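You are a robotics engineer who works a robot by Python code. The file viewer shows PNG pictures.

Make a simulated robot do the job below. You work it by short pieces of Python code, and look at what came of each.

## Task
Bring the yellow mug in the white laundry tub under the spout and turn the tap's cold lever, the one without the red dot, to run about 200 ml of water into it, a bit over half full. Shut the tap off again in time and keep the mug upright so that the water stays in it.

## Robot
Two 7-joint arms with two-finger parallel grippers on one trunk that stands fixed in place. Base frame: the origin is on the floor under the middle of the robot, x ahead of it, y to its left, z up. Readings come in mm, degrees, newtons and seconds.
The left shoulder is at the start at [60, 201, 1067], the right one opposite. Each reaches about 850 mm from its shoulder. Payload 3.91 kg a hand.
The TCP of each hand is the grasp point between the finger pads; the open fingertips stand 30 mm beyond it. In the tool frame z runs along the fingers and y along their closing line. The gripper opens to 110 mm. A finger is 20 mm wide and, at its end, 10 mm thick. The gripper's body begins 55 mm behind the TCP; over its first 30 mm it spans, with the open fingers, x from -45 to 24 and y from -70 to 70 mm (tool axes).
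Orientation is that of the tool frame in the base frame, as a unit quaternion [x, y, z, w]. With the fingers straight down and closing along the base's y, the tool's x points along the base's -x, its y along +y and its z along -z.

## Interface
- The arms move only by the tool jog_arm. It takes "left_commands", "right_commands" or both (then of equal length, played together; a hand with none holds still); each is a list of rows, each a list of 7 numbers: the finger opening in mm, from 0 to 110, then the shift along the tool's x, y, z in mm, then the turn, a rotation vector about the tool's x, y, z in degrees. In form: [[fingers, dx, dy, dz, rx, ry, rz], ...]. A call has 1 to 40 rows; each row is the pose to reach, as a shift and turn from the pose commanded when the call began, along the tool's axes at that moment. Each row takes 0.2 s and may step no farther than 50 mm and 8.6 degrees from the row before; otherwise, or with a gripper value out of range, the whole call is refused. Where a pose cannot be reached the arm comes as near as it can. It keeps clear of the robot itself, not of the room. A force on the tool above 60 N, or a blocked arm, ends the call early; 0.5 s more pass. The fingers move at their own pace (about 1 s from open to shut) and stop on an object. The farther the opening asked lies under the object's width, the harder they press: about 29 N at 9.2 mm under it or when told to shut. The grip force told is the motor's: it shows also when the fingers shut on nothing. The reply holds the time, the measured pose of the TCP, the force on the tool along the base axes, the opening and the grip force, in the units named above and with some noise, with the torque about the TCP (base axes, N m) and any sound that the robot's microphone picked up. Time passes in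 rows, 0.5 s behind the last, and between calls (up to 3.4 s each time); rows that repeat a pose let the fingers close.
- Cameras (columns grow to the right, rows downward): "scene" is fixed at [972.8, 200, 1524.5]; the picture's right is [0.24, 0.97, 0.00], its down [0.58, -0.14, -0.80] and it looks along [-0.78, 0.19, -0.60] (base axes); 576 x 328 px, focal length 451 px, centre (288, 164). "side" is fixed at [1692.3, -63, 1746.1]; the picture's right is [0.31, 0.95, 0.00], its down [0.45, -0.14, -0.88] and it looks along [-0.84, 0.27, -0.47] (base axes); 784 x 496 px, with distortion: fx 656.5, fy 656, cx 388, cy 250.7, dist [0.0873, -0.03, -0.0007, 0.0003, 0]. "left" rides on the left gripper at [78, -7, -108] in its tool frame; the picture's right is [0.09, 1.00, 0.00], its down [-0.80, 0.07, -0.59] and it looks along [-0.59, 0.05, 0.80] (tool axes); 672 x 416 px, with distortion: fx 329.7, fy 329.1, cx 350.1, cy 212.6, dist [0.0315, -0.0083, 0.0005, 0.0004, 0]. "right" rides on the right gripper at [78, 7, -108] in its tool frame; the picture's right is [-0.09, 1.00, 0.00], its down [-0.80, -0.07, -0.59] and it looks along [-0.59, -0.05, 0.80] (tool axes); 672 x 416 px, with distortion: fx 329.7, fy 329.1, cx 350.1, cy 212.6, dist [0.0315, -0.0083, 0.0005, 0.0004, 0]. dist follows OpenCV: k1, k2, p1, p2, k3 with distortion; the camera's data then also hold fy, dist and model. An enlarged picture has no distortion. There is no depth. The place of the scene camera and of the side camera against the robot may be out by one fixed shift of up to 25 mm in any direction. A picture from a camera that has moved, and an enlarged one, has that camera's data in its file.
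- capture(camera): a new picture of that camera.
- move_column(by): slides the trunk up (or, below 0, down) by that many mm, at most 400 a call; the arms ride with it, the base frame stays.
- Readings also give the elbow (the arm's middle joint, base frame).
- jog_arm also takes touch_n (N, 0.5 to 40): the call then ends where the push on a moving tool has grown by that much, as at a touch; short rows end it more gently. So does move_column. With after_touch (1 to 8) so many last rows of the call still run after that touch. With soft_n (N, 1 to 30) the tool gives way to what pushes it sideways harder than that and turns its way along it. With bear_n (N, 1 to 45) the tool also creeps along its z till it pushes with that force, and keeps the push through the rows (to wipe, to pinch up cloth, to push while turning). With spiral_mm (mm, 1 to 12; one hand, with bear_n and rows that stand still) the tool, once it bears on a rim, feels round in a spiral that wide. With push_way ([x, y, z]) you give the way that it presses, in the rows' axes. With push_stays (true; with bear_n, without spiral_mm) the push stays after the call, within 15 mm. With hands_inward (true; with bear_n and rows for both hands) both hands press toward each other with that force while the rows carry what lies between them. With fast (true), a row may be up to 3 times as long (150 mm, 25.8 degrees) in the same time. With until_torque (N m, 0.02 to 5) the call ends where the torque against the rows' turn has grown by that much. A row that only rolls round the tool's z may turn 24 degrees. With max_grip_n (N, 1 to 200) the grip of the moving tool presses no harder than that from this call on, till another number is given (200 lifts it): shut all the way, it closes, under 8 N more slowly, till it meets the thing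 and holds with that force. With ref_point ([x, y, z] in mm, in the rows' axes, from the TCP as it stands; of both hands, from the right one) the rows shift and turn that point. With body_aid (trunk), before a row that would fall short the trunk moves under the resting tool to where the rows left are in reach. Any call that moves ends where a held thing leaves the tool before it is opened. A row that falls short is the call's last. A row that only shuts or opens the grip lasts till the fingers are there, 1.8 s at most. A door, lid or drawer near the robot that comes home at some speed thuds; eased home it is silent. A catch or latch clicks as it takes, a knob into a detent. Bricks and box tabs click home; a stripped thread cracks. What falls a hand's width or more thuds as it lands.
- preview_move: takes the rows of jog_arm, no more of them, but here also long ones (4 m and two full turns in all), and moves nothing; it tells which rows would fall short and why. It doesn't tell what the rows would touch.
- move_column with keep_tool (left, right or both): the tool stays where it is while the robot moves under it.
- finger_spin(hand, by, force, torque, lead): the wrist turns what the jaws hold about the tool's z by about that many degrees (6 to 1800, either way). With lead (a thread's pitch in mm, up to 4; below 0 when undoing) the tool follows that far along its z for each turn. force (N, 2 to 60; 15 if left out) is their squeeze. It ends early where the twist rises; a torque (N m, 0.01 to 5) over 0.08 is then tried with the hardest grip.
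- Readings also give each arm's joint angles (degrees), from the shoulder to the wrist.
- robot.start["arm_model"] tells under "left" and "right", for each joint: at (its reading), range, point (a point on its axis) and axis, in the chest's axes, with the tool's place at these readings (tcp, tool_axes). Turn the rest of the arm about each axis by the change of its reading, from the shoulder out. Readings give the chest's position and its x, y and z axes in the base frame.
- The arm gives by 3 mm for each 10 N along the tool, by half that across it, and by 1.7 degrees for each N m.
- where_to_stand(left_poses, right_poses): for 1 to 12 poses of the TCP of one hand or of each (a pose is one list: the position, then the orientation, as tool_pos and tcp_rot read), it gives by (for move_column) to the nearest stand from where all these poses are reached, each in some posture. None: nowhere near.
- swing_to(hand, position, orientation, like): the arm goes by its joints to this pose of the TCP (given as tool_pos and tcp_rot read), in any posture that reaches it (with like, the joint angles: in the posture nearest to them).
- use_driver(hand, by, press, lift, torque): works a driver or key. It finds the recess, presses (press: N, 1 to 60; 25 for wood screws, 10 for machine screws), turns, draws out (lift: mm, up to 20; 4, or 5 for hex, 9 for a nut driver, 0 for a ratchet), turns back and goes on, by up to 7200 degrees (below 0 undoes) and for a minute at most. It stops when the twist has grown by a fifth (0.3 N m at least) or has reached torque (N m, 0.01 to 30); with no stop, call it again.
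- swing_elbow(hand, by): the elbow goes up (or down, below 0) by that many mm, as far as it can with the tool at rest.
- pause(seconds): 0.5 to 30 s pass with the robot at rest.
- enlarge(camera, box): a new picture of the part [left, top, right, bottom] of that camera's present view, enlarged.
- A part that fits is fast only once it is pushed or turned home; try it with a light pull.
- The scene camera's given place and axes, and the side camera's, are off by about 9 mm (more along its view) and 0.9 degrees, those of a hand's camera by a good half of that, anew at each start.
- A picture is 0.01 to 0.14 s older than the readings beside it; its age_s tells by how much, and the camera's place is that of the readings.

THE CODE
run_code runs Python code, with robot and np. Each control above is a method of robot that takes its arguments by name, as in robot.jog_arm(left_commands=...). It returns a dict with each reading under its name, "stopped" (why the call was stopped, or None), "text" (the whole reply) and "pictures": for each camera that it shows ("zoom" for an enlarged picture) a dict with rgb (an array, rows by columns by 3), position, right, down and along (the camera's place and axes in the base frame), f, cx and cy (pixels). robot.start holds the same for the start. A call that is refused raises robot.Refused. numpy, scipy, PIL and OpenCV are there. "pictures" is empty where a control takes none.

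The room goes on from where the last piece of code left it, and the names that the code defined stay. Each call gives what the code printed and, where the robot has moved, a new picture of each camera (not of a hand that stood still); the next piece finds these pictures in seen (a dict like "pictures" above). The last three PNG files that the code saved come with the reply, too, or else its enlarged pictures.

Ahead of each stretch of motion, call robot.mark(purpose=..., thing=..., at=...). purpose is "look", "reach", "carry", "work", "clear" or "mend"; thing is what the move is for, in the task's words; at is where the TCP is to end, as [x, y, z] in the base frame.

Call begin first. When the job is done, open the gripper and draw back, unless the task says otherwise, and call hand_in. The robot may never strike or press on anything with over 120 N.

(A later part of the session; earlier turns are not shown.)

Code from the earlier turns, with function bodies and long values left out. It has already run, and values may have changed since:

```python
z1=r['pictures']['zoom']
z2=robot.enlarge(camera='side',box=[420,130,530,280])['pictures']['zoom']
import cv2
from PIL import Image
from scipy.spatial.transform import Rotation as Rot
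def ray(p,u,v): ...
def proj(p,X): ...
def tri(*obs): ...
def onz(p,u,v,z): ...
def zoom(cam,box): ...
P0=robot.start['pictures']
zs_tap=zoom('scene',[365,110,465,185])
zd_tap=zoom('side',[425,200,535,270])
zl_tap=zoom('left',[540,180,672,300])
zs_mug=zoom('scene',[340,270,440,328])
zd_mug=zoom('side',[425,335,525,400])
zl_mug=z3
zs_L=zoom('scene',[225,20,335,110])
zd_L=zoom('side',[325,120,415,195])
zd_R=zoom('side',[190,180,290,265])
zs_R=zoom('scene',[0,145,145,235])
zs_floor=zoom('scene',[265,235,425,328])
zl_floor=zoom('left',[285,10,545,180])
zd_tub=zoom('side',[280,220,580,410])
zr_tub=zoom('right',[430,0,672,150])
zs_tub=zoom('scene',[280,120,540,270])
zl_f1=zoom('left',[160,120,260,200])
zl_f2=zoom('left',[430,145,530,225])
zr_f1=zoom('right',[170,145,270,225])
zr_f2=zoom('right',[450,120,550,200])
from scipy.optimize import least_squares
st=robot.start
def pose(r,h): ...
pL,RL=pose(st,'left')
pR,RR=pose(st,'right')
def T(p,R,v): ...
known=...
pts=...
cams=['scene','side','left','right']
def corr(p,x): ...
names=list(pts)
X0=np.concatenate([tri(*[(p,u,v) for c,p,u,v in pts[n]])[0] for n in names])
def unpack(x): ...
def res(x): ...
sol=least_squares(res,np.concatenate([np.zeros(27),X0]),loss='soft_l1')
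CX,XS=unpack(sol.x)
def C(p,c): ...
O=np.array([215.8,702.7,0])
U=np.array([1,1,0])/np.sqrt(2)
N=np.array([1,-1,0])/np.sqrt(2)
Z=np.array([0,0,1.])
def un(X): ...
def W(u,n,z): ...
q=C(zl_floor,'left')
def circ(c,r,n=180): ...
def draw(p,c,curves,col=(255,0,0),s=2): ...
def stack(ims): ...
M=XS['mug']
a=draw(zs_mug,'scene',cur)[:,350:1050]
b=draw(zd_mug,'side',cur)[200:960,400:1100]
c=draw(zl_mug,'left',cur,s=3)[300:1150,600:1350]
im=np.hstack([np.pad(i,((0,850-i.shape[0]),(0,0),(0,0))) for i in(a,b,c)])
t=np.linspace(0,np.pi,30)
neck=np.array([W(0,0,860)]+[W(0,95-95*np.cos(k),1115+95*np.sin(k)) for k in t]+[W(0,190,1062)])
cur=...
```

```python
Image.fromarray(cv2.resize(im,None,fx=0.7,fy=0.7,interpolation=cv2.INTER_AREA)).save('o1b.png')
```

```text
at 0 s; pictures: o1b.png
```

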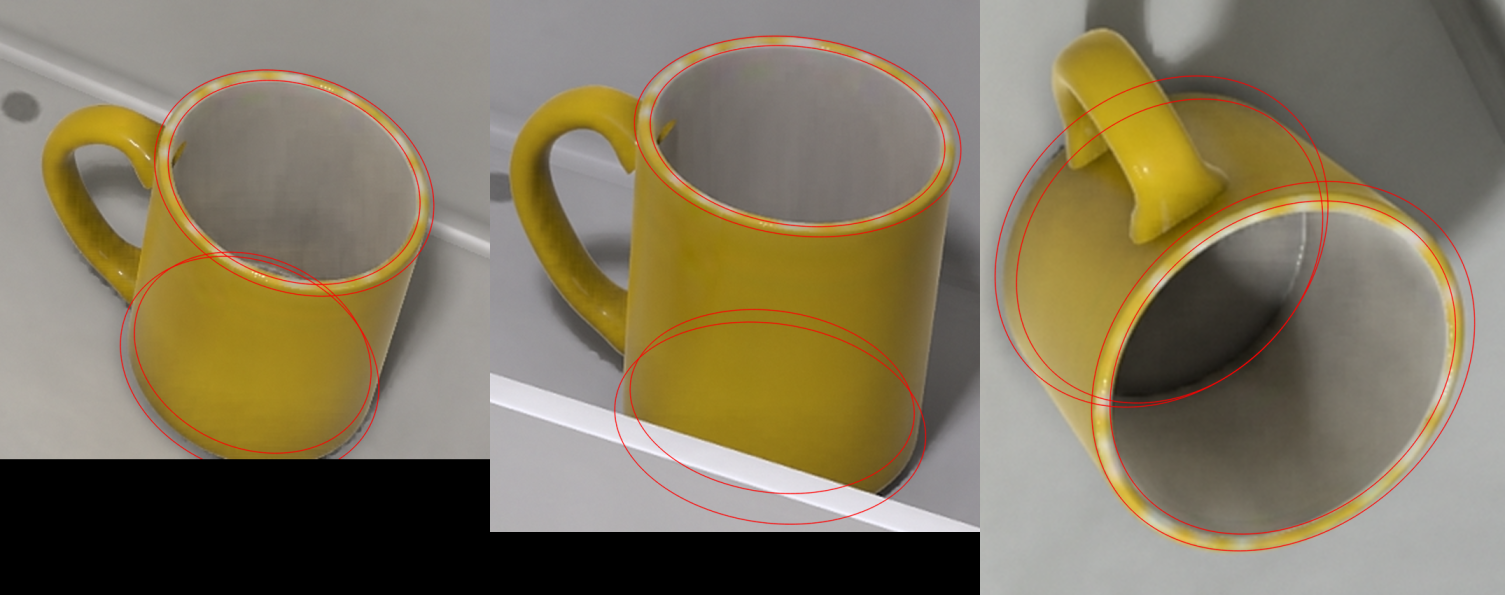

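```python
AM=st['arm_model']['left']
Q0=np.array(AM['at']);AX=np.array(AM['axis']);AX/=np.linalg.norm(AX,axis=1)[:,None];PT=np.array(AM['point']);RG=np.array(AM['range'])
TCP0=np.array(AM['tcp']);TA0=np.array(AM['tool_axes']).T
CH=np.array(st['chest position']);CA=np.array(st['chest axes']).T
def rod(a,t):
    K=np.array([[0,-a[2],a[1]],[a[2],0,-a[0]],[-a[1],a[0],0]]);return np.eye(3)+np.sin(t)*K+(1-np.cos(t))*K@K
def fk(q,dz=0):
    R=CA.copy();t=CH+[0,0,dz];P=[];A=[]
    for i in range(7):
        P.append(R@PT[i]+t);A.append(R@AX[i])
        Ri=rod(AX[i],np.radians(q[i]-Q0[i]));t=t+R@(PT[i]-Ri@PT[i]);R=R@Ri
    return R@TCP0+t,R@TA0,np.array(P),np.array(A)
def ik(p,R,q,dz=0,it=60,elbow=None):
    q=np.array(q,float)
    for k in range(it):
        t,Rt,P,A=fk(q,dz)
        e=np.r_[p-t,200*Rot.from_matrix(R@Rt.T).as_rotvec()]
        J=np.vstack([np.cross(A,t-P).T,200*A.T])
        Jp=J.T@np.linalg.inv(J@J.T+25*np.eye(6))
        dq=Jp@e
        if elbow is not None and k<it-8:
            Je=np.zeros((3,7));Je[:,:3]=np.cross(A[:3],P[3]-P[:3]).T
            nv=np.linalg.svd(J)[2][-1];v=Je@nv
            dq+=nv*np.clip(0.5*(v@(elbow-P[3]))/(v@v+1e3),-.15,.15)
        elif np.linalg.norm(e)<0.05: break
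        m=np.abs(dq).max()
        if m>0.3:dq*=0.3/m
        q=np.clip(q+np.degrees(dq),RG[:,0]+1,RG[:,1]-1)
    t,Rt,P,A=fk(q,dz)
    return q,np.linalg.norm(np.r_[p-t,200*Rot.from_matrix(R@Rt.T).as_rotvec()])
print(fk(st['left_joint angles'])[0],pL,fk(st['left_joint angles'])[2][3])
def seg(a,b,r,n): return [np.r_[a+(b-a)*k,r] for k in np.linspace(0,1,n)]
def hand_sph(w):
    s=[]
    for sg in(-1,1):
        for x in(-4,4):
            s+=seg(np.array([x,sg*(w/2+5),25.]),np.array([x,sg*(w/2+5),5.]),6,4)
        s+=seg(np.array([0,sg*(w/2+8),-5.]),np.array([0,sg*(w/2+8),-60.]),11,6)
    nf=len(s)
    s+=seg(np.array([0,-52,-72.]),np.array([0,52,-72.]),24,7)
    s+=seg(np.array([0,-42,-100.]),np.array([0,42,-100.]),32,5)
    s+=[np.array([-28,0,-72,24.]),np.array([-28,0,-90,24.])]
    s+=seg(np.array([0,0,-125.]),np.array([0,0,-190.]),40,4)
    s+=seg(np.array([40,-5,-125.]),np.array([85,-7,-120.]),30,3)
    return np.array(s),nf
def spheres(q,dz,w):
    t,R,P,A=fk(q,dz)
    h,nf=hand_sph(w);h[:,:3]=h[:,:3]@R.T+t
    s=[np.r_[P[5],52]]+seg(P[4],P[5],42,8)+[np.r_[P[3],60]]+seg(P[1],P[3],50,6)
    return np.vstack([h,np.array(s)]),nf
tt=np.linspace(0,np.pi,30)
NECK=np.array([[0,0,z] for z in np.arange(940,1115,8)]+[[1,95-95*np.cos(k),1115+95*np.sin(k)] for k in tt]+[[1.5,190,z] for z in np.arange(1070,1115,8)])
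STREAM=np.array([[1.5,190,z] for z in np.arange(650,1062,8)])
HOT=np.array([[-65-10*k,0,910+84*k] for k in np.linspace(0,1,10)])
COLD=np.array([[65+10*k,0,910+84*k] for k in np.linspace(0,1,20)])
BODY=np.array([[0,0,z] for z in np.arange(860,925,8)])
def dmin(s,Pn,r): return (np.linalg.norm(s[:,None,:3]-Pn[None],axis=2)-s[:,3:4]-r).min()
def clear(q,dz,w):
    s,nf=spheres(q,dz,w);s[:,:3]=un(s[:,:3])
    u,n,z,r=s.T
    k=np.clip((860-z)/310,0,1)*18
    inside=np.minimum(np.minimum(268-k-np.abs(u),n-70-k),540-k-n)
    hz=np.where(inside>0,inside,np.where(n<70,np.maximum(0,np.abs(u)-280),np.maximum(0,-inside-15)))
    tub=np.hypot(hz,np.maximum(0,z-860))-r
    return dict(neck=dmin(s[nf:],NECK,12),neckf=dmin(s[:nf],NECK,12),stream=dmin(s,STREAM,5),hot=dmin(s,HOT,8),cold=dmin(s,COLD,7),body=dmin(s,BODY,22),wall=(n+46-r)[nf:].min(),wallf=(n+46-r)[:nf].min(),tub=tub.min())
RODD=(10*U+84*Z);RODD/=np.linalg.norm(RODD);HUB=W(65,0,910)
def lever_pose(psi,phi,th=0,rg=65,back=12,flip=1):
    b=np.cos(np.radians(phi))*(np.cos(np.radians(psi))*N+np.sin(np.radians(psi))*U)+np.sin(np.radians(phi))*Z
    z=-b;y=np.cross(z,RODD)*flip;y/=np.linalg.norm(y);x=np.cross(y,z)
    R=np.stack([x,y,z],1);p=HUB+rg*RODD+back*b
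    Rt=rod(np.cross(Z,N),np.radians(th))
    return HUB+Rt@(p-HUB),Rt@R
import time;t0=time.time()
out=[]
for dz in(0,75):
 for psi in(-50,-40,-30,-15,0,10,20,35,50,70):
  for phi in(0,15,30,45,60,75):
   for en,el in(('up',[100,400,1400]),('upfront',[350,300,1300]),('front',[400,300,1100])):
    p,R=lever_pose(psi,phi)
    best=None
    for q0 in([50,30,0,50,0,30,0],[30,40,-60,60,0,70,60],[30,40,60,60,0,70,-60],[60,30,0,50,90,40,90],[60,30,0,50,-90,40,-90]):
        q,e=ik(p,R,q0,dz,it=40,elbow=np.array(el,float))
        if e<1:
            best=q;break
    if best is None: continue
    c=clear(best,dz,36)
    p,R=lever_pose(psi,phi,30);q2,e2=ik(p,R,best,dz);c2=clear(q2,dz,14)
    sc=min(c['neck'],c['stream'],c2['neck'],c2['stream'],c['wall'],c2['tub'])
    out.append((sc,dz,psi,phi,en,best,e2,c,c2))
print(time.time()-t0)
out.sort(key=lambda a:-a[0])
for o in out[:30]: print(round(o[0]),o[1:5],o[5].round(),round(o[6],1),{k:round(v) for k,v in o[7].items() if k in('neck','neckf','stream','wallf')},{k:round(v) for k,v in o[8].items() if k in('neck','stream','tub')})
```

```text
[ 283.79  377.03 1179.22] [ 285.   377.7 1178.4] [ -21.08  310.08 1376.83]
7.990710973739624
21 (0, 10, 15, 'front') [ 21.  79. -94.  56.   0.  66. -92.] 0.0 {'neck': 21, 'neckf': 30, 'stream': 25, 'wallf': 23} {'neck': 66, 'stream': 28, 'tub': 44}
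21 (0, 10, 0, 'front') [ 23.  80. -84.  53. -23.  71. -77.] 0.0 {'neck': 45, 'neckf': 30, 'stream': 28, 'wallf': 23} {'neck': 85, 'stream': 24, 'tub': 21}
19 (75, 10, 15, 'front') [  25.   90. -100.   52.   12.   67.  -90.] 0.0 {'neck': 19, 'neckf': 30, 'stream': 23, 'wallf': 23} {'neck': 66, 'stream': 28, 'tub': 44}
18 (0, 0, 0, 'front') [ 17.  80. -84.  66. -30.  56. -70.] 0.0 {'neck': 45, 'neckf': 27, 'stream': 18, 'wallf': 27} {'neck': 75, 'stream': 19, 'tub': 21}
16 (0, 20, 15, 'front') [ 29.  78. -93.  40.   2.  83. -90.] 0.0 {'neck': 16, 'neckf': 29, 'stream': 20, 'wallf': 20} {'neck': 81, 'stream': 36, 'tub': 44}
13 (0, 0, 15, 'front') [ 15.  79. -94.  68.  -1.  50. -94.] 0.0 {'neck': 13, 'neckf': 26, 'stream': 14, 'wallf': 26} {'neck': 52, 'stream': 20, 'tub': 44}
13 (75, 0, 15, 'front') [ 19.  91. -98.  65.  11.  50. -93.] 0.0 {'neck': 13, 'neckf': 26, 'stream': 14, 'wallf': 26} {'neck': 52, 'stream': 20, 'tub': 44}
12 (75, 0, 0, 'front') [ 21.  91. -88.  60. -19.  57. -70.] 0.0 {'neck': 43, 'neckf': 27, 'stream': 18, 'wallf': 27} {'neck': 75, 'stream': 12, 'tub': 21}
10 (0, 10, 0, 'upfront') [ 30.  66. -47.  53. -60.  83. -64.] 0.0 {'neck': 11, 'neckf': 30, 'stream': 10, 'wallf': 23} {'neck': 85, 'stream': 16, 'tub': 21}
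9 (75, 0, 0, 'upfront') [ 29.  73. -49.  60. -63.  71. -52.] 0.0 {'neck': 12, 'neckf': 27, 'stream': 9, 'wallf': 27} {'neck': 75, 'stream': 10, 'tub': 21}
7 (75, 10, 0, 'front') [ 28.  91. -90.  46. -12.  73. -76.] 0.0 {'neck': 40, 'neckf': 30, 'stream': 25, 'wallf': 23} {'neck': 85, 'stream': 7, 'tub': 21}
7 (0, 0, 0, 'upfront') [ 25.  62. -49.  66. -68.  72. -55.] 0.0 {'neck': 13, 'neckf': 27, 'stream': 7, 'wallf': 27} {'neck': 75, 'stream': 13, 'tub': 21}
6 (75, 20, 15, 'front') [  33.   88. -101.   35.   14.   84.  -87.] 0.0 {'neck': 11, 'neckf': 29, 'stream': 16, 'wallf': 20} {'neck': 58, 'stream': 6, 'tub': 44}
3 (75, 10, 15, 'upfront') [ 30.  70. -54.  52. -40.  72. -68.] 0.0 {'neck': 3, 'neckf': 30, 'stream': 15, 'wallf': 23} {'neck': 64, 'stream': 28, 'tub': 44}
2 (0, 10, 30, 'front') [  21.   78. -103.   57.   25.   67. -109.] 0.0 {'neck': 2, 'neckf': 30, 'stream': 16, 'wallf': 24} {'neck': 52, 'stream': 25, 'tub': 67}
2 (75, 10, 0, 'upfront') [ 34.  76. -49.  46. -55.  83. -61.] 0.0 {'neck': 9, 'neckf': 30, 'stream': 11, 'wallf': 23} {'neck': 79, 'stream': 2, 'tub': 21}
2 (75, 10, 30, 'front') [  25.   88. -109.   56.   37.   67. -108.] 0.0 {'neck': 2, 'neckf': 30, 'stream': 16, 'wallf': 24} {'neck': 52, 'stream': 25, 'tub': 67}
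1 (0, 20, 0, 'front') [ 32.  81. -83.  36. -19.  88. -81.] 0.0 {'neck': 34, 'neckf': 29, 'stream': 21, 'wallf': 20} {'neck': 95, 'stream': 1, 'tub': 21}
0 (0, 10, 15, 'upfront') [ 27.  61. -52.  56. -45.  74. -72.] 0.0 {'neck': 0, 'neckf': 30, 'stream': 10, 'wallf': 23} {'neck': 66, 'stream': 28, 'tub': 44}
-1 (0, 20, 30, 'front') [  28.   76. -102.   43.   23.   82. -101.] 0.0 {'neck': -1, 'neckf': 29, 'stream': 13, 'wallf': 21} {'neck': 63, 'stream': 38, 'tub': 67}
-2 (75, 20, 30, 'front') [  32.   86. -109.   42.   35.   81.  -98.] 0.0 {'neck': -2, 'neckf': 29, 'stream': 15, 'wallf': 21} {'neck': 62, 'stream': 38, 'tub': 67}
-3 (75, 0, 15, 'upfront') [ 25.  67. -55.  65. -48.  59. -62.] 0.0 {'neck': -3, 'neckf': 26, 'stream': 5, 'wallf': 26} {'neck': 52, 'stream': 20, 'tub': 44}
-5 (0, -40, 0, 'up') [ 58.  38.   1. 101.  36. -78. 151.] 0.0 {'neck': 1, 'neckf': 7, 'stream': 15, 'wallf': 15} {'neck': 29, 'stream': -5, 'tub': 22}
-5 (0, -40, 0, 'front') [ 54.  39.  -3. 101.  38. -76. 154.] 0.0 {'neck': 1, 'neckf': 7, 'stream': 15, 'wallf': 15} {'neck': 29, 'stream': -5, 'tub': 22}
-5 (0, -40, 0, 'upfront') [ 42.  40. -21. 101.  42. -70. 161.] 0.0 {'neck': 1, 'neckf': 7, 'stream': 15, 'wallf': 15} {'neck': 29, 'stream': -5, 'tub': 22}
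-5 (75, -40, 0, 'up') [ 62.  50.   4.  95.  33. -83. 155.] 0.0 {'neck': 1, 'neckf': 7, 'stream': 15, 'wallf': 15} {'neck': 29, 'stream': -5, 'tub': 22}
-5 (75, -40, 0, 'upfront') [ 44.  53. -21.  95.  43. -74. 167.] 0.0 {'neck': 1, 'neckf': 7, 'stream': 15, 'wallf': 15} {'neck': 29, 'stream': -5, 'tub': 22}
-5 (75, -40, 0, 'front') [  14.   90.  -83.   95. -115.   31.   25.] 0.0 {'neck': 1, 'neckf': 7, 'stream': 15, 'wallf': 15} {'neck': 29, 'stream': -5, 'tub': 22}
-5 (0, 20, 0, 'upfront') [ 37.  71. -45.  36. -55.  96. -72.] 0.0 {'neck': 4, 'neckf': 29, 'stream': 1, 'wallf': 20} {'neck': 84, 'stream': -5, 'tub': 21}
-5 (0, 0, 15, 'upfront') [ 21.  57. -55.  68. -52.  61. -67.] 0.0 {'neck': -5, 'neckf': 26, 'stream': 2, 'wallf': 26} {'neck': 52, 'stream': 20, 'tub': 44}
at 0 s; pictures: none, as the robot has not moved
```

```python
out=[]
for dz in(0,-50):
 for psi in(4,8,12,16):
  for phi in(5,10,15):
   for ez in(900,975,1050,1125):
    p,R=lever_pose(psi,phi,back=15)
    q,e=ik(p,R,[21,79,-94,56,0,66,-92],dz,it=40,elbow=np.array([450,300,ez],float))
    c=clear(q,dz,36);cs=[];q2=q
    for th in(0,15,30):
        p,R=lever_pose(psi,phi,th,back=15);q2,e2=ik(p,R,q2,dz);cs.append(clear(q2,dz,14))
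    sc=min(min(k['neck'],k['stream'],k['tub']) for k in cs)
    out.append((sc,dz,psi,phi,ez,q,e+e2,c,cs[-1],fk(q,dz)[2][3]))
out.sort(key=lambda a:-a[0])
for o in out[:30]: print(round(o[0]),o[1:5],o[5].round(),round(o[6],1),{k:round(v) for k,v in o[7].items() if k in('neck','stream')},{k:round(v) for k,v in o[8].items() if k in('stream','tub')},o[9].round())
def down(yaw): return rod(Z,np.radians(yaw))@np.diag([-1,1,-1.])
for yaw in(0,20,45,90,135,-20,-45):
    for nm,xy in(('pick',M[:2]),('place',W(1.5,189.5,0)[:2])):
        q,e=ik(np.r_[xy,628],down(yaw),[50,50,0,50,0,70,50],0,elbow=np.array([200,400,1300.]))
        print(yaw,nm,q.round(),round(e,1),{k:round(v) for k,v in clear(q,0,110).items() if k in('neck','tub','wall')},fk(q)[2][3].round())
```

```text
31 (-50, 12, 10, 1050) [  21.   79. -100.   53.    1.   71.  -95.] 0.0 {'neck': 39, 'stream': 31} {'stream': 32, 'tub': 37} [ 371.  335. 1037.]
31 (-50, 16, 10, 1050) [  24.   78. -100.   47.    1.   78.  -95.] 0.0 {'neck': 38, 'stream': 31} {'stream': 38, 'tub': 37} [ 363.  352. 1035.]
31 (0, 12, 10, 1050) [  23.   85. -103.   52.    8.   71.  -93.] 0.0 {'neck': 37, 'stream': 31} {'stream': 32, 'tub': 37} [ 370.  336. 1047.]
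31 (-50, 16, 10, 975) [  26.   85. -117.   47.   20.   79. -102.] 0.0 {'neck': 47, 'stream': 31} {'stream': 38, 'tub': 32} [362. 352. 993.]
30 (0, 16, 10, 1050) [  26.   85. -103.   45.    8.   78.  -93.] 0.0 {'neck': 35, 'stream': 30} {'stream': 36, 'tub': 37} [ 362.  354. 1046.]
29 (0, 12, 10, 975) [  26.   93. -120.   52.   27.   73. -102.] 0.0 {'neck': 43, 'stream': 29} {'stream': 32, 'tub': 37} [ 364.  336. 1002.]
29 (0, 8, 5, 975) [  23.   95. -116.   57.   20.   66.  -98.] 0.0 {'neck': 54, 'stream': 30} {'stream': 29, 'tub': 29} [370. 319. 996.]
29 (0, 8, 5, 1050) [ 21.  86. -99.  57.  -1.  65. -88.] 0.0 {'neck': 46, 'stream': 31} {'stream': 29, 'tub': 29} [ 376.  322. 1046.]
29 (0, 8, 5, 1125) [ 21.  78. -84.  57. -20.  67. -79.] 0.0 {'neck': 36, 'stream': 30} {'stream': 29, 'tub': 29} [ 371.  335. 1091.]
29 (-50, 8, 5, 1050) [ 18.  80. -97.  58.  -7.  65. -90.] 0.0 {'neck': 48, 'stream': 31} {'stream': 29, 'tub': 29} [ 377.  320. 1037.]
29 (0, 12, 5, 1050) [  24.   86. -100.   51.   -0.   72.  -89.] 0.0 {'neck': 46, 'stream': 32} {'stream': 32, 'tub': 29} [ 369.  338. 1044.]
29 (0, 12, 5, 1125) [ 23.  79. -84.  51. -18.  73. -80.] 0.0 {'neck': 36, 'stream': 30} {'stream': 33, 'tub': 29} [ 364.  349. 1085.]
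29 (-50, 12, 5, 1050) [ 21.  80. -97.  52.  -7.  72. -91.] 0.0 {'neck': 48, 'stream': 32} {'stream': 34, 'tub': 29} [ 370.  336. 1034.]
29 (-50, 12, 5, 1125) [ 21.  72. -82.  52. -24.  74. -83.] 0.0 {'neck': 38, 'stream': 29} {'stream': 34, 'tub': 29} [ 361.  347. 1073.]
29 (-50, 8, 5, 1125) [ 18.  72. -83.  58. -25.  67. -81.] 0.0 {'neck': 37, 'stream': 29} {'stream': 29, 'tub': 29} [ 366.  332. 1080.]
29 (-50, 16, 5, 975) [  26.   86. -114.   46.   13.   79.  -98.] 0.0 {'neck': 57, 'stream': 32} {'stream': 32, 'tub': 29} [363. 351. 989.]
29 (-50, 16, 5, 1050) [ 24.  79. -97.  46.  -6.  79. -91.] 0.0 {'neck': 46, 'stream': 32} {'stream': 36, 'tub': 29} [ 363.  353. 1030.]
29 (0, 12, 10, 1125) [ 23.  78. -87.  52. -11.  71. -85.] 0.0 {'neck': 29, 'stream': 29} {'stream': 32, 'tub': 37} [ 366.  345. 1090.]
28 (0, 16, 10, 975) [  29.   91. -120.   45.   26.   80. -100.] 0.0 {'neck': 42, 'stream': 28} {'stream': 31, 'tub': 37} [ 356.  354. 1006.]
28 (-50, 16, 15, 1050) [  24.   78. -103.   47.    9.   78.  -99.] 0.0 {'neck': 29, 'stream': 28} {'stream': 36, 'tub': 45} [ 362.  353. 1039.]
28 (0, 12, 5, 975) [  26.   93. -117.   51.   19.   73.  -97.] 0.0 {'neck': 54, 'stream': 31} {'stream': 28, 'tub': 29} [364. 335. 999.]
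28 (-50, 12, 15, 1050) [  21.   78. -104.   53.    9.   71. -100.] 0.0 {'neck': 29, 'stream': 28} {'stream': 30, 'tub': 45} [ 370.  336. 1040.]
28 (0, 16, 5, 1125) [ 27.  79. -83.  44. -17.  80. -82.] 0.0 {'neck': 33, 'stream': 28} {'stream': 28, 'tub': 29} [ 356.  365. 1077.]
28 (0, 12, 15, 1050) [  23.   85. -106.   53.   16.   71.  -98.] 0.0 {'neck': 28, 'stream': 28} {'stream': 30, 'tub': 45} [ 370.  336. 1050.]
27 (-50, 12, 10, 1125) [ 20.  72. -85.  53. -17.  72. -87.] 0.0 {'neck': 30, 'stream': 27} {'stream': 32, 'tub': 37} [ 361.  344. 1078.]
27 (-50, 16, 5, 1125) [ 25.  73. -81.  46. -22.  80. -84.] 0.0 {'neck': 35, 'stream': 27} {'stream': 35, 'tub': 29} [ 354.  363. 1065.]
27 (-50, 16, 15, 975) [  27.   84. -120.   47.   27.   80. -106.] 0.0 {'neck': 36, 'stream': 27} {'stream': 36, 'tub': 33} [361. 355. 997.]
27 (0, 16, 15, 1050) [  26.   84. -106.   46.   15.   77.  -97.] 0.0 {'neck': 27, 'stream': 28} {'stream': 36, 'tub': 45} [ 363.  353. 1050.]
27 (0, 16, 5, 1050) [  27.   85. -100.   44.    1.   79.  -89.] 0.0 {'neck': 43, 'stream': 31} {'stream': 27, 'tub': 29} [ 361.  355. 1041.]
26 (-50, 16, 10, 1125) [ 24.  72. -84.  47. -16.  79. -88.] 0.0 {'neck': 27, 'stream': 26} {'stream': 38, 'tub': 37} [ 355.  360. 1071.]
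0 pick [ 52.  77. -11.  40.  -2.  47. -52.] 0.0 {'neck': 55, 'wall': 128, 'tub': 5} [ 262.  473. 1047.]
0 place [ 49.  66. -11.  73.  -5.  25. -48.] 0.0 {'neck': 48, 'wall': 150, 'tub': 28} [ 262.  470. 1115.]
20 pick [ 52.  77. -11.  40.  -2.  47. -32.] 0.0 {'neck': 55, 'wall': 142, 'tub': 15} [ 262.  473. 1047.]
20 place [ 49.  66. -11.  73.  -5.  25. -28.] 0.0 {'neck': 48, 'wall': 164, 'tub': 38} [ 262.  470. 1115.]
45 pick [ 52.  77. -11.  40.  -2.  47.  -7.] 0.0 {'neck': 55, 'wall': 137, 'tub': 10} [ 262.  473. 1047.]
45 place [ 49.  66. -11.  73.  -5.  25.  -3.] 0.0 {'neck': 48, 'wall': 159, 'tub': 32} [ 262.  470. 1115.]
90 pick [ 52.  77. -11.  40.  -2.  47.  38.] 0.0 {'neck': 55, 'wall': 151, 'tub': 27} [ 262.  473. 1047.]
90 place [ 49.  66. -11.  73.  -5.  25.  42.] 0.0 {'neck': 48, 'wall': 174, 'tub': 49} [ 262.  470. 1115.]
135 pick [ 52.  77. -11.  40.  -2.  47.  83.] 0.0 {'neck': 55, 'wall': 161, 'tub': 35} [ 262.  473. 1047.]
135 place [ 49.  66. -11.  73.  -5.  25.  87.] 0.0 {'neck': 48, 'wall': 183, 'tub': 58} [ 262.  470. 1115.]
-20 pick [ 52.  77. -11.  40.  -2.  47. -72.] 0.0 {'neck': 55, 'wall': 109, 'tub': -14} [ 262.  473. 1047.]
-20 place [ 49.  66. -11.  73.  -5.  25. -68.] 0.0 {'neck': 48, 'wall': 131, 'tub': 9} [ 262.  470. 1115.]
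-45 pick [ 52.  77. -11.  40.  -2.  47. -97.] 0.0 {'neck': 55, 'wall': 98, 'tub': -25} [ 262.  473. 1047.]
-45 place [ 49.  66. -11.  73.  -5.  25. -93.] 0.0 {'neck': 48, 'wall': 120, 'tub': -2} [ 262.  470. 1115.]
at 0 s; pictures: none, as the robot has not moved
```

```python
from scipy.spatial.transform import Slerp
from math import comb
def bez(Ps,s): 
    n=len(Ps)-1;return sum(comb(n,i)*s**i*(1-s)**(n-i)*np.array(Ps[i],float) for i in range(n+1))
def ease(n,a=0.3):
    t=(np.arange(n)+.5)/n;v=np.minimum(1,np.minimum(t,1-t)/a);v=np.sin(v*np.pi/2);return np.cumsum(v)/v.sum()
def path(Ps,R0,R1,n,w0,w1=None,r_on=(0,1),a=0.3):
    w1=w0 if w1 is None else w1
    ss=np.linspace(0,1,300);pp=np.array([bez(Ps,s) for s in ss]);d=np.r_[0,np.cumsum(np.linalg.norm(np.diff(pp,axis=0),axis=1))];d=d/d[-1] if d[-1]>0 else ss
    sl=Slerp([0,1],Rot.from_matrix([R0,R1]));o=[]
    for k in ease(n,a):
        kr=float(np.clip((k-r_on[0])/(r_on[1]-r_on[0]),0,1))
        o.append((w1,bez(Ps,np.interp(k,d,ss)),sl(kr).as_matrix()))
    return o
CMD=[pL.copy(),RL.copy()]
def rows(ps,frm=None):
    p0,R0=frm or CMD
    return [[float(w)]+[round(float(v),3) for v in np.r_[R0.T@(p-p0),Rot.from_matrix(R0.T@R).as_rotvec(degrees=True)]] for w,p,R in ps]
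def brief(r):
    p,R=pose(r,'left')
    print('t',r['time'],'stopped',r['stopped'],'pos',p,'un',un(p),'F',r['left_wrist_force'],'M',r['left_moment'],'w',r['left_grip_width'],'gf',r['left_grip_force'])
    print(' q',r['left_joint angles'],'elbow',r['left_elbow'],'chest',r['chest position'],'err',p-CMD[0],Rot.from_matrix(R@CMD[1].T).as_rotvec(degrees=True))
    for l in r['text'].splitlines():
        if not l.startswith(('time','left_','right_','trunk','chest')): print(' >',l)
LAST=[st]
def go(ps,**kw):
    r=robot.jog_arm(left_commands=rows(ps),**kw)
    if r['stopped']: CMD[:]=pose(r,'left')
    else: CMD[:]=[ps[-1][1].copy(),ps[-1][2].copy()]
    LAST[0]=r;brief(r);return r
def sim(ps,q,dz=0,elbow=None,show=3):
    mn={}
    for i,(w,p,R) in enumerate(ps):
        q,e=ik(p,R,q,dz,it=30,elbow=elbow);c=clear(q,dz,w)
        for k in c: mn[k]=min(mn.get(k,1e9),round(c[k]))
        if show and (i%show==0 or i==len(ps)-1): print(i,un(p).round(),q.round(),round(e,1),{k:round(c[k]) for k in('neck','neckf','tub','stream')})
    print(mn);return q
Rg=down(53)@rod(np.array([0,1,0.]),np.radians(-25))
print(Rg[:,2])
Gm=np.r_[M[:2],622.]
Pre=Gm-Rg[:,2]*95
ps1=path([pL,pL+[10,10,-170],Pre-Rg[:,2]*170,Pre],RL,Rg,20,110,r_on=(0,0.9))
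sim(ps1,st['left_joint angles'])
sim(ps1,st['left_joint angles'],elbow=np.array([100,400,1500.]),show=0)
pv=robot.preview_move(left_commands=rows(ps1));print(pv)
```

```text
[ 0.25  0.34 -0.91]
0 [-180.  279. 1174.] [  4. -14.  -8.  99. -22.  90. -12.] 0.0 {'neck': 141, 'neckf': 126, 'tub': 225, 'stream': 161}
3 [-169.  274. 1113.] [  6. -13. -12. 109. -23.  75.  -7.] 0.0 {'neck': 118, 'neckf': 113, 'tub': 225, 'stream': 128}
6 [-132.  255. 1021.] [ 12.  -5. -20. 117. -25.  50.  -2.] 0.0 {'neck': 86, 'neckf': 88, 'tub': 166, 'stream': 89}
9 [-82. 228. 934.] [ 20.  10. -27. 117. -18.  26.  -3.] 0.0 {'neck': 60, 'neckf': 90, 'tub': 107, 'stream': 50}
12 [-27. 201. 850.] [ 33.  28. -22. 111.  -6.   8.  -6.] 0.0 {'neck': 38, 'neckf': 126, 'tub': 57, 'stream': 1}
15 [ 25. 180. 766.] [ 42.  44. -17.  99.   0.  -2.  -1.] 0.0 {'neck': 47, 'neckf': 146, 'tub': 31, 'stream': -20}
18 [ 54. 173. 712.] [ 46.  54. -15.  88.   1.  -3.  -0.] 0.0 {'neck': 43, 'neckf': 185, 'tub': 21, 'stream': -35}
19 [ 55. 172. 708.] [ 46.  55. -15.  87.   1.  -2.  -0.] 0.0 {'neck': 42, 'neckf': 189, 'tub': 21, 'stream': -34}
{'neck': 38, 'neckf': 82, 'stream': -35, 'hot': 113, 'cold': 136, 'body': 89, 'wall': 97, 'wallf': 145, 'tub': 21}
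{'neck': 38, 'neckf': 82, 'stream': -35, 'hot': 113, 'cold': 136, 'body': 89, 'wall': 86, 'wallf': 145, 'tub': 21}
{'stopped': None, 'text': 'every row is in reach', 'every row is in reach': '', 'pictures': {}}
at 0 s; pictures: scene, side
```

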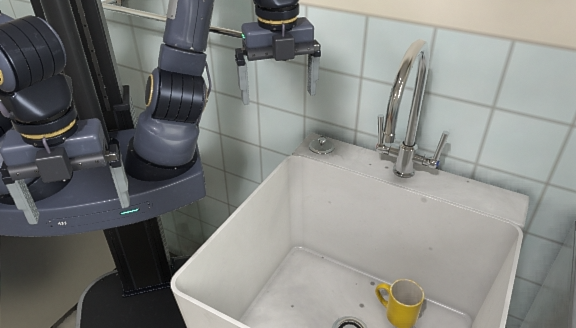

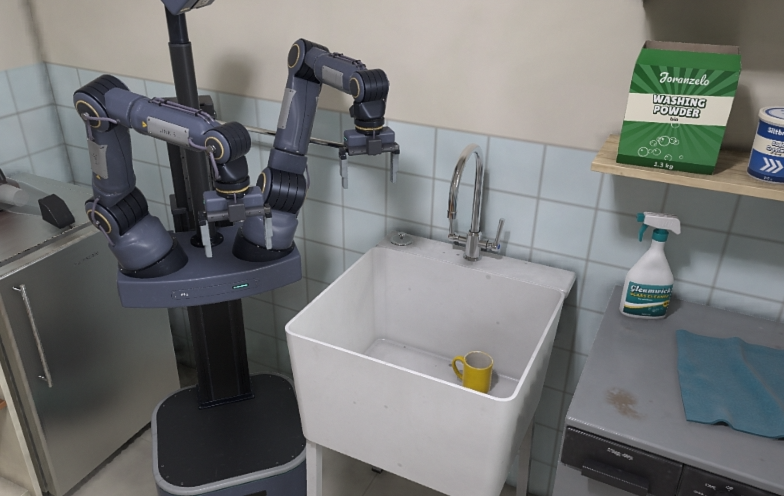

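```python
Pre=Gm-Rg[:,2]*82
ps1=path([pL,pL+[10,10,-260],Pre-Rg[:,2]*130-U*25+N*15,Pre],RL,Rg,20,110,r_on=(0,0.9))
sim(ps1,st['left_joint angles'],show=0)
robot.mark(purpose='reach',thing='yellow mug',at=Gm.tolist())
r=go(ps1)
```

```text
{'neck': 43, 'neckf': 104, 'stream': -36, 'hot': 123, 'cold': 147, 'body': 96, 'wall': 97, 'wallf': 144, 'tub': 19}
t 5.1 stopped None pos [378.4 625.7 698.1] un [ 60.53 169.42 698.1 ] F [0.5, 0.0, -0.1] M [0.01, -0.03, 0.04] w 110.0 gf 0.0
 q [45.9, 56.4, -15.4, 85.6, -12.4, -2.3, 12.9] elbow [253.2, 456.5, 1172.9] chest [1.1, -0.2, 1066.5] err [-1.72  1.25  1.78] [ 0.03  0.14 -0.21]
 > left joints allow a turn about the tool's z of: [310.0, -320.0]
at 5 s; pictures: scene, left, side
```

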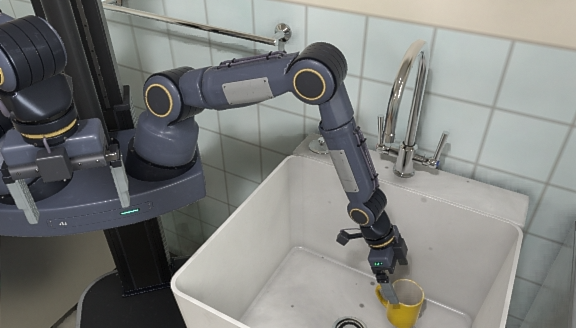

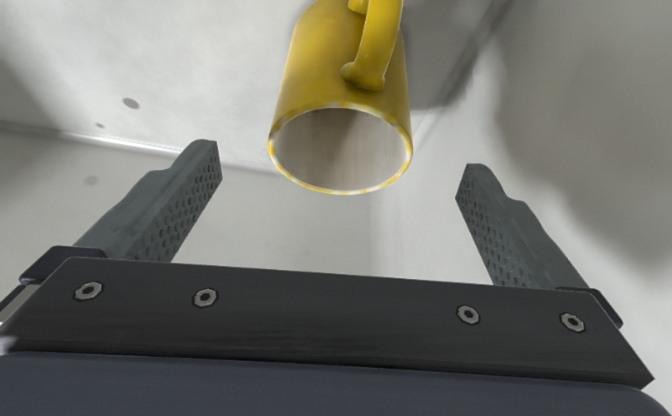

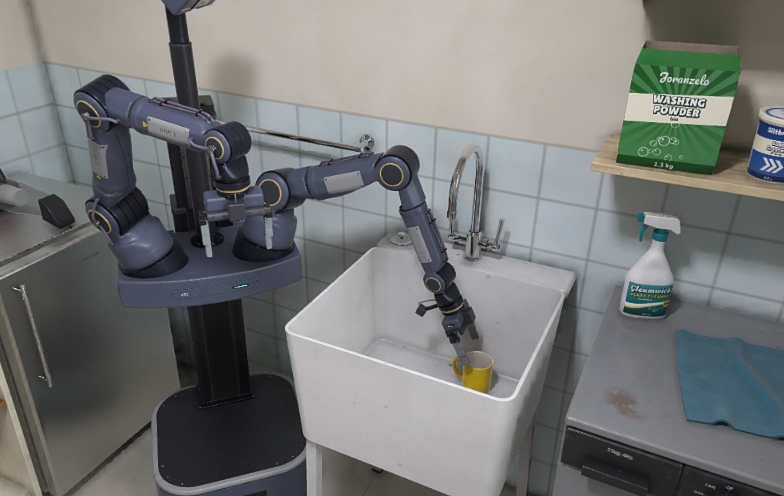

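```python
def camM(p): return np.array([p['right'],p['down'],p['along']],float).T
def C(p,c):
    if c in('scene','side'): return corr(p,CX[c])
    A=camM(p)@camM(P0[c]).T
    return corr(p,np.r_[A@CX[c][:3],A@CX[c][3:]])
zm=zoom('left',[230,70,450,206])
cur=[circ(M,40),circ(M,36.5)]
Image.fromarray(draw(zm,'left',cur,s=2)).save('o4.png')
p,R=pose(LAST[0],'left')
zz=zoom('scene',[350,240,450,328])
tips=[np.array([T(p,R,[x,sg*55.3,z]) for x,z in((10,-20),(10,30),(-10,30),(-10,-20))]) for sg in(-1,1)]
zz2=zoom('side',[425,305,515,395])
Image.fromarray(stack([draw(zz,'scene',tips,s=2),draw(zz2,'side',tips,s=1)])).save('o5.png')
```

```text
at 5 s; pictures: o4.png, o5.png
```

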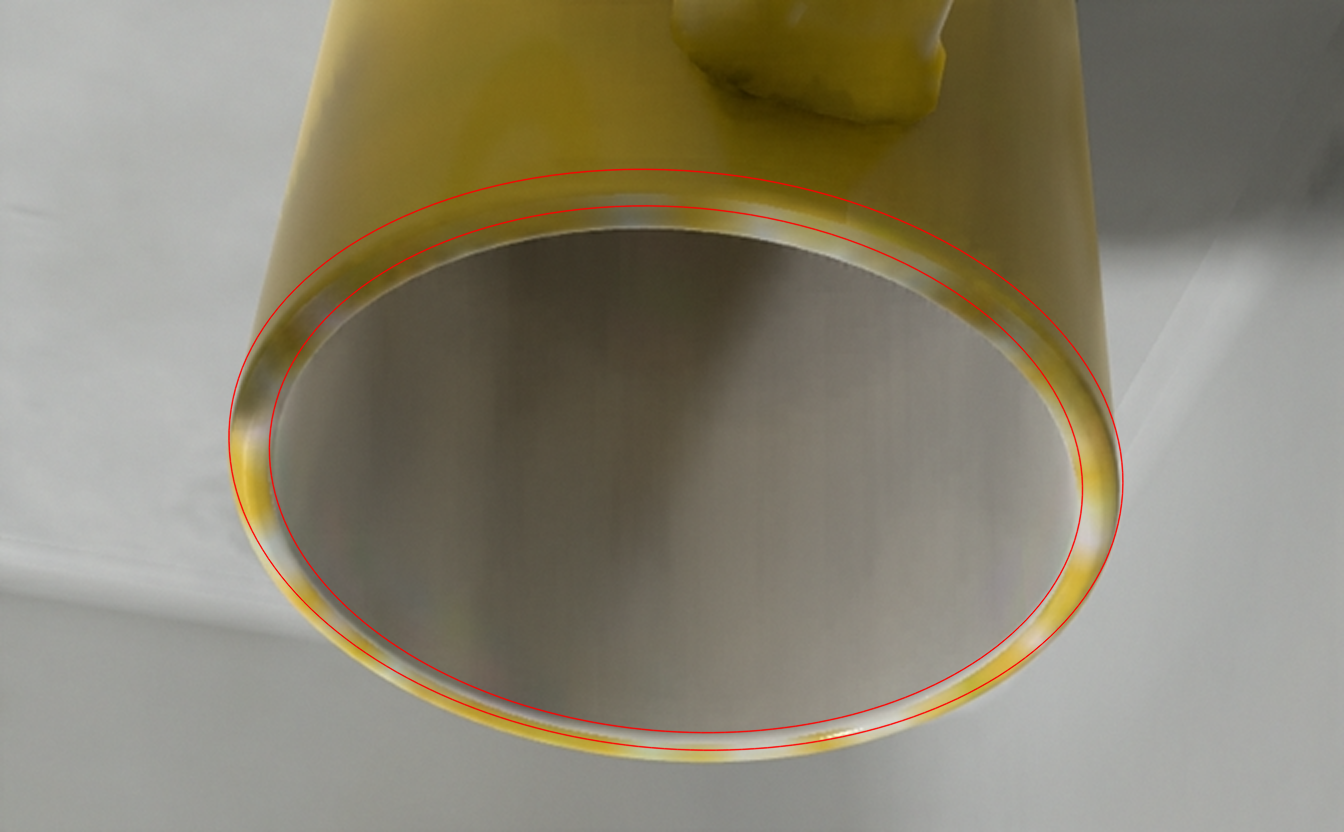

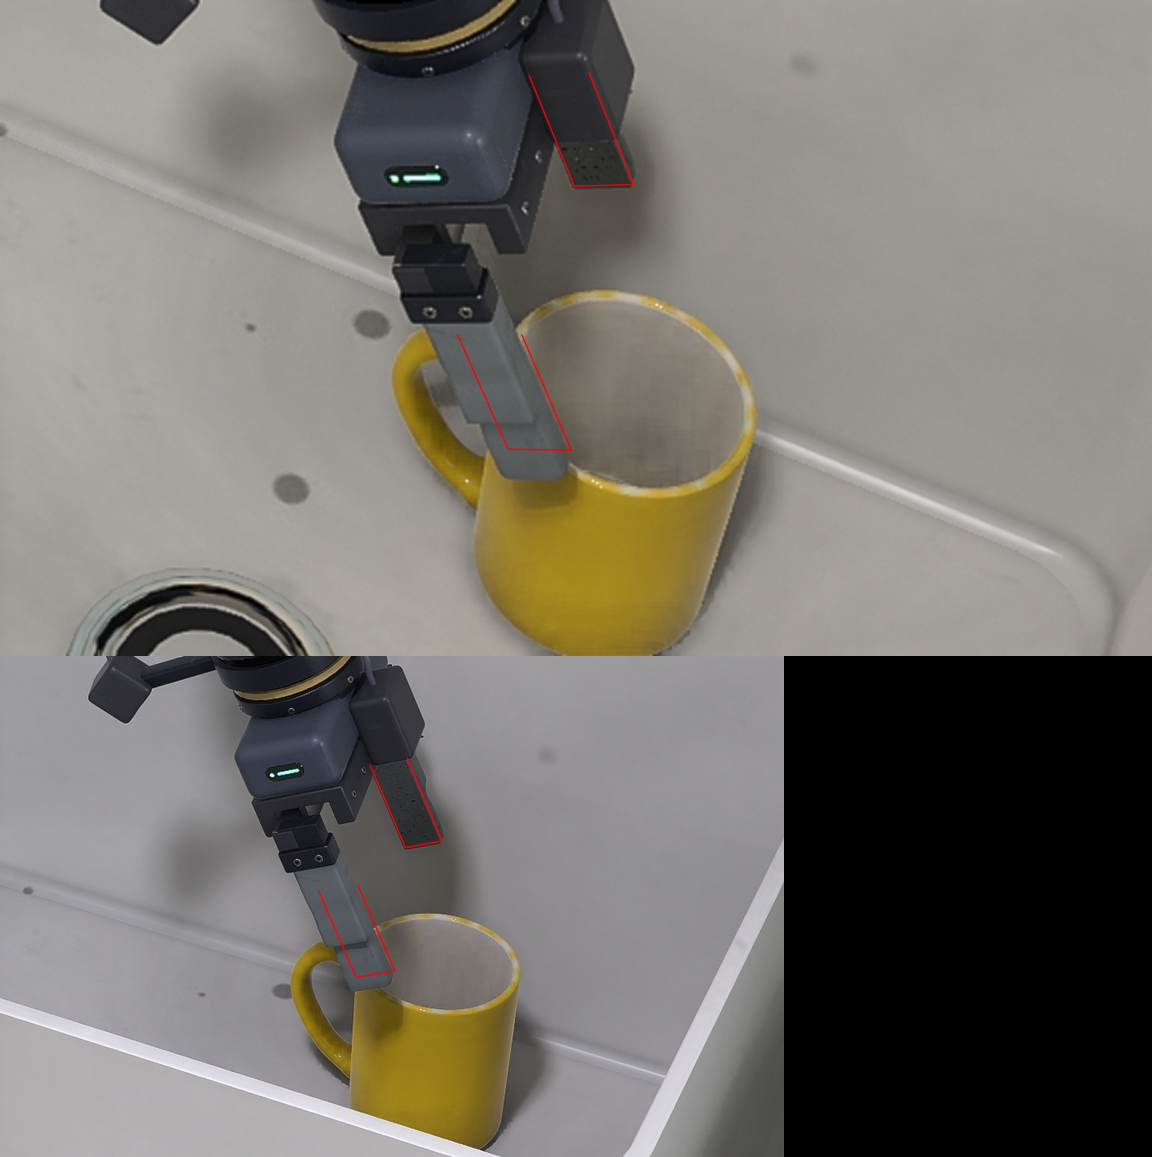

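```python
CMD[0]=pose(LAST[0],'left')[0]
ps=path([CMD[0],Gm],CMD[1],Rg,6,100)
ps+=[(68,Gm,Rg)]
r=go(ps)
```

```text
t 8.1 stopped None pos [402.1 648.8 621.2] un [ 93.62 169.85 621.2 ] F [-0.1, 0.6, -0.3] M [0.03, -0.04, -0.01] w 79.3 gf 28.6
 q [50.5, 70.5, -11.9, 67.5, -12.5, 1.2, 12.2] elbow [259.0, 471.9, 1087.6] chest [1.3, 0.1, 1066.4] err [ 1.12 -3.32 -0.8 ] [-0.5  -0.16 -0.07]
 > left joints allow a turn about the tool's z of: [250.0, -250.0]
at 8 s; pictures: scene, left, side
```

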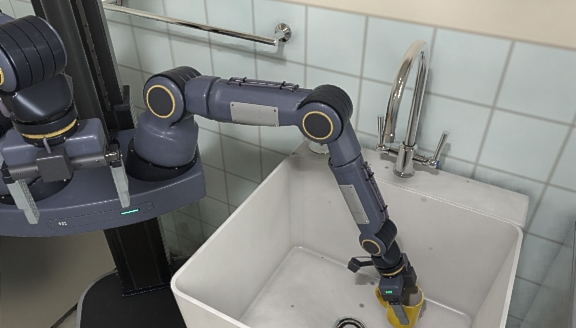

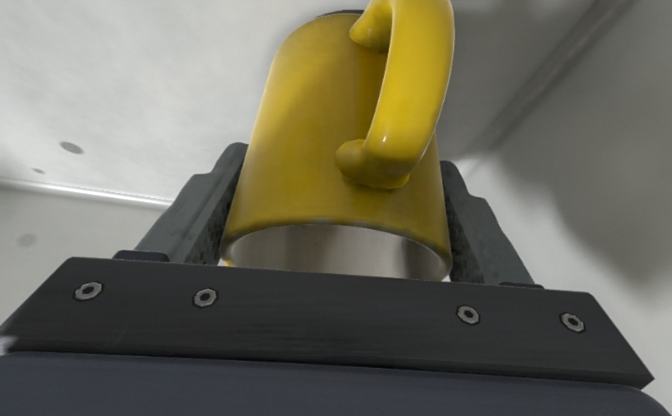

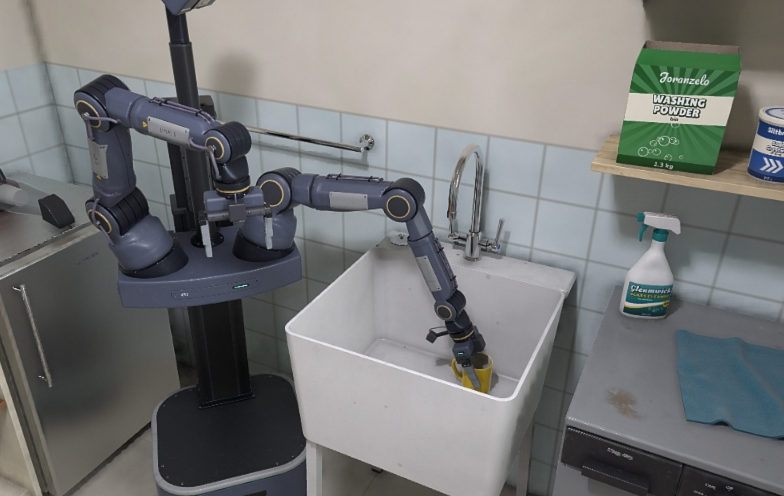

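```python
q=C(zl_floor,'left')
for uv in[(318,192),(370,178),(358,155),(266,200),(325,139),(310,246)]: print(un(onz(q,*uv,550)))
# spout outlet by silhouettes
print(un(tri((C(zs_tap,'scene'),173,136),(C(zd_tap,'side'),194.5,127),(C(zl_tap,'left'),251,104))[0]))
print(un(tri((C(zs_tap,'scene'),177,101),(C(zd_tap,'side'),197,81),(C(zl_tap,'left'),293,152))[0]))
```

```text
[ -0.39 270.53 550.  ]
[ 18.42 229.24 550.  ]
[ -4.33 227.07 550.  ]
[-23.8  309.63 550.  ]
[-32.96 241.6  550.  ]
[ 34.93 302.95 550.  ]
[   2.07  189.59 1061.81]
[   1.88  189.96 1079.59]
at 8 s; pictures: none, as the robot has not moved
```

```python
CMD[0]=np.array([402.4,649.8,620.7])
g0=CMD[0].copy()
Pl=W(0.3,184.5,620.7)
robot.mark(purpose='carry',thing='yellow mug, to under the spout',at=Pl.tolist())
ps=path([g0,g0+Z*28,Pl+Z*30,Pl+Z*5],Rg,Rg,9,68)
sim(ps,LAST[0]['left_joint angles'],show=0)
r=go(ps)
if not r['stopped']:
    r=go([(68,Pl+Z*k,Rg) for k in(3,1,-0.5,-2,-3)],touch_n=2.5)
```

```text
{'neck': 53, 'neckf': 257, 'stream': -49, 'hot': 140, 'cold': 155, 'body': 113, 'wall': 144, 'wallf': 163, 'tub': 18}
t 10.0 stopped stopped in row 8 (left hand): the held thing left the tool; the commanded pose is now the measured one pos [346.9 574.2 631.7] un [  1.84 183.56 631.7 ] F [0.2, 0.2, -1.0] M [-0.01, 0.02, -0.01] w 67.8 gf 0.0
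 q [44.8, 65.0, -18.1, 91.3, -8.9, -16.3, 13.0] elbow [274.9, 452.4, 1127.0] chest [1.2, -0.2, 1066.4] err [0. 0. 0.] [0. 0. 0.]
 > left joints allow a turn about the tool's z of: [290.0, -310.0]
 > stopped in row 8 (left hand): the held thing left the tool; the commanded pose is now the measured one
at 10 s; pictures: scene, left, side
```

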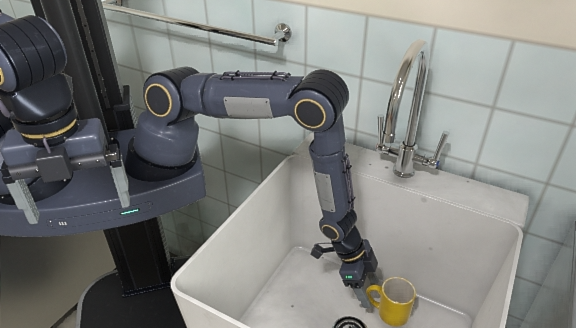

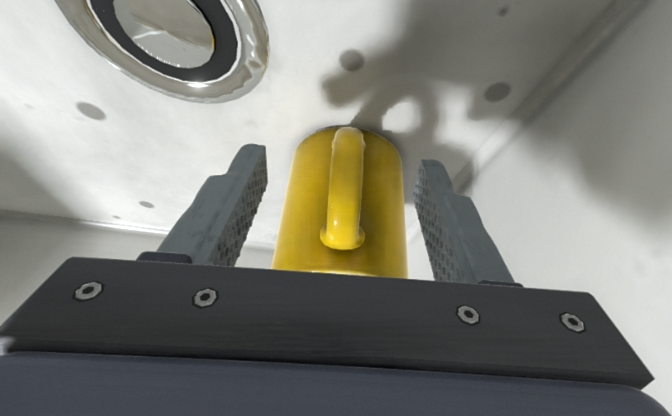

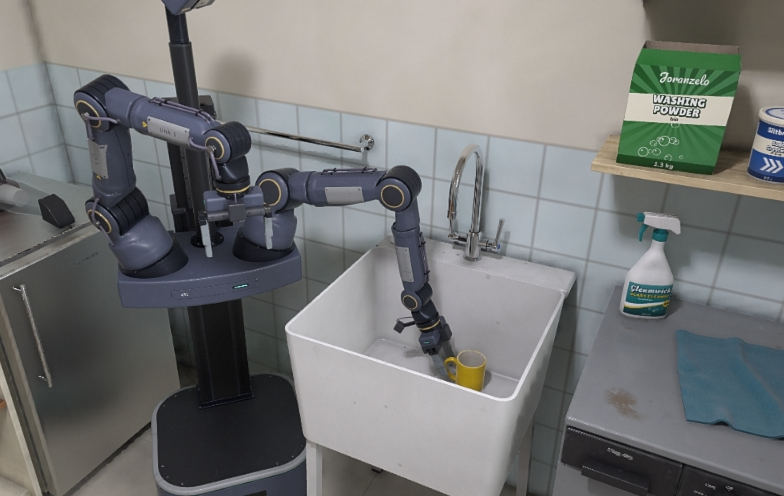

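```python
a1=zoom('scene',[335,262,435,328]);a2=zoom('side',[415,330,505,395]);a3=zoom('left',[220,110,480,290])
```

```text
at 10 s; pictures: 038_zoom.png, 039_zoom.png, 040_zoom.png
```

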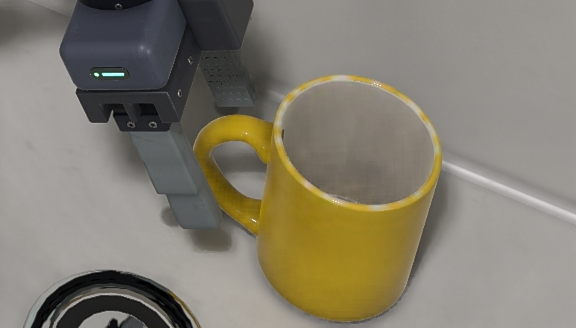

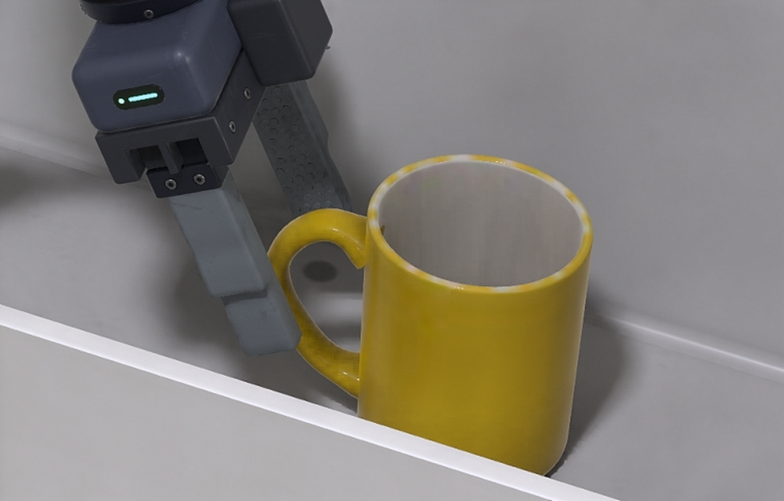

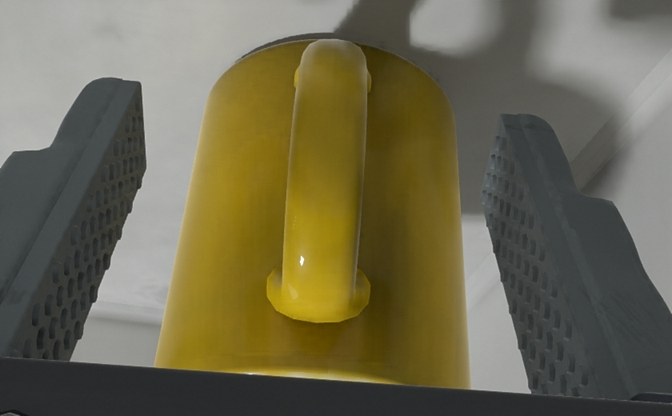

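```python
m1=onz(C(a1,'scene'),357.5,142.5,643.4);m2=onz(C(a2,'side'),480.5,223.5,643.4)
print(un(m1),un(m2))
M2=(m1+m2)/2
Image.fromarray(draw(a3,'left',[circ(M2,39.7),circ([M2[0],M2[1],555],37.7),circ([M2[0],M2[1],600],38.7)],s=2)).save('o6.png')
q=LAST[0]['left_joint angles']
for tilt in(0,5,8,10,12):
    Rg2=down(53)@rod(np.array([0,1,0.]),np.radians(-tilt))
    for nm,pp in(('pick',np.r_[M2[:2],612]),('mid',W(30,180,627)),('place',W(0,184.5,612))):
        qq,e=ik(pp,Rg2,q);c=clear(qq,0,100)
        print(tilt,nm,qq.round(),round(c['neck']),round(c['tub']))
```

```text
[ 76.66 170.45 643.4 ] [ 76.29 169.95 643.4 ]
0 pick [ 56.  77.  -2.  45. -14.  42.   6.] 64 14
0 mid [ 54.  68.  -4.  64. -14.  32.   9.] 48 25
0 place [ 53.  68.  -6.  71. -14.  25.  10.] 57 29
5 pick [ 55.  74.  -3.  52. -15.  33.   8.] 60 15
5 mid [ 53.  67.  -6.  69. -15.  23.  11.] 49 26
5 place [ 52.  67.  -8.  75. -15.  17.  12.] 59 30
8 pick [ 55.  73.  -4.  56. -15.  27.   9.] 59 16
8 mid [ 52.  66.  -7.  72. -15.  18.  12.] 51 27
8 place [ 51.  67. -10.  78. -14.  12.  12.] 61 30
10 pick [ 54.  72.  -5.  58. -15.  24.  10.] 58 16
10 mid [ 51.  66.  -9.  74. -14.  14.  12.] 52 27
10 place [ 50.  67. -11.  79. -14.   8.  13.] 62 30
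12 pick [ 54.  72.  -6.  60. -15.  20.  10.] 59 16
12 mid [ 51.  66. -10.  75. -14.  11.  12.] 53 27
12 place [ 50.  67. -12.  81. -13.   5.  13.] 61 31
at 10 s; pictures: o6.png
```

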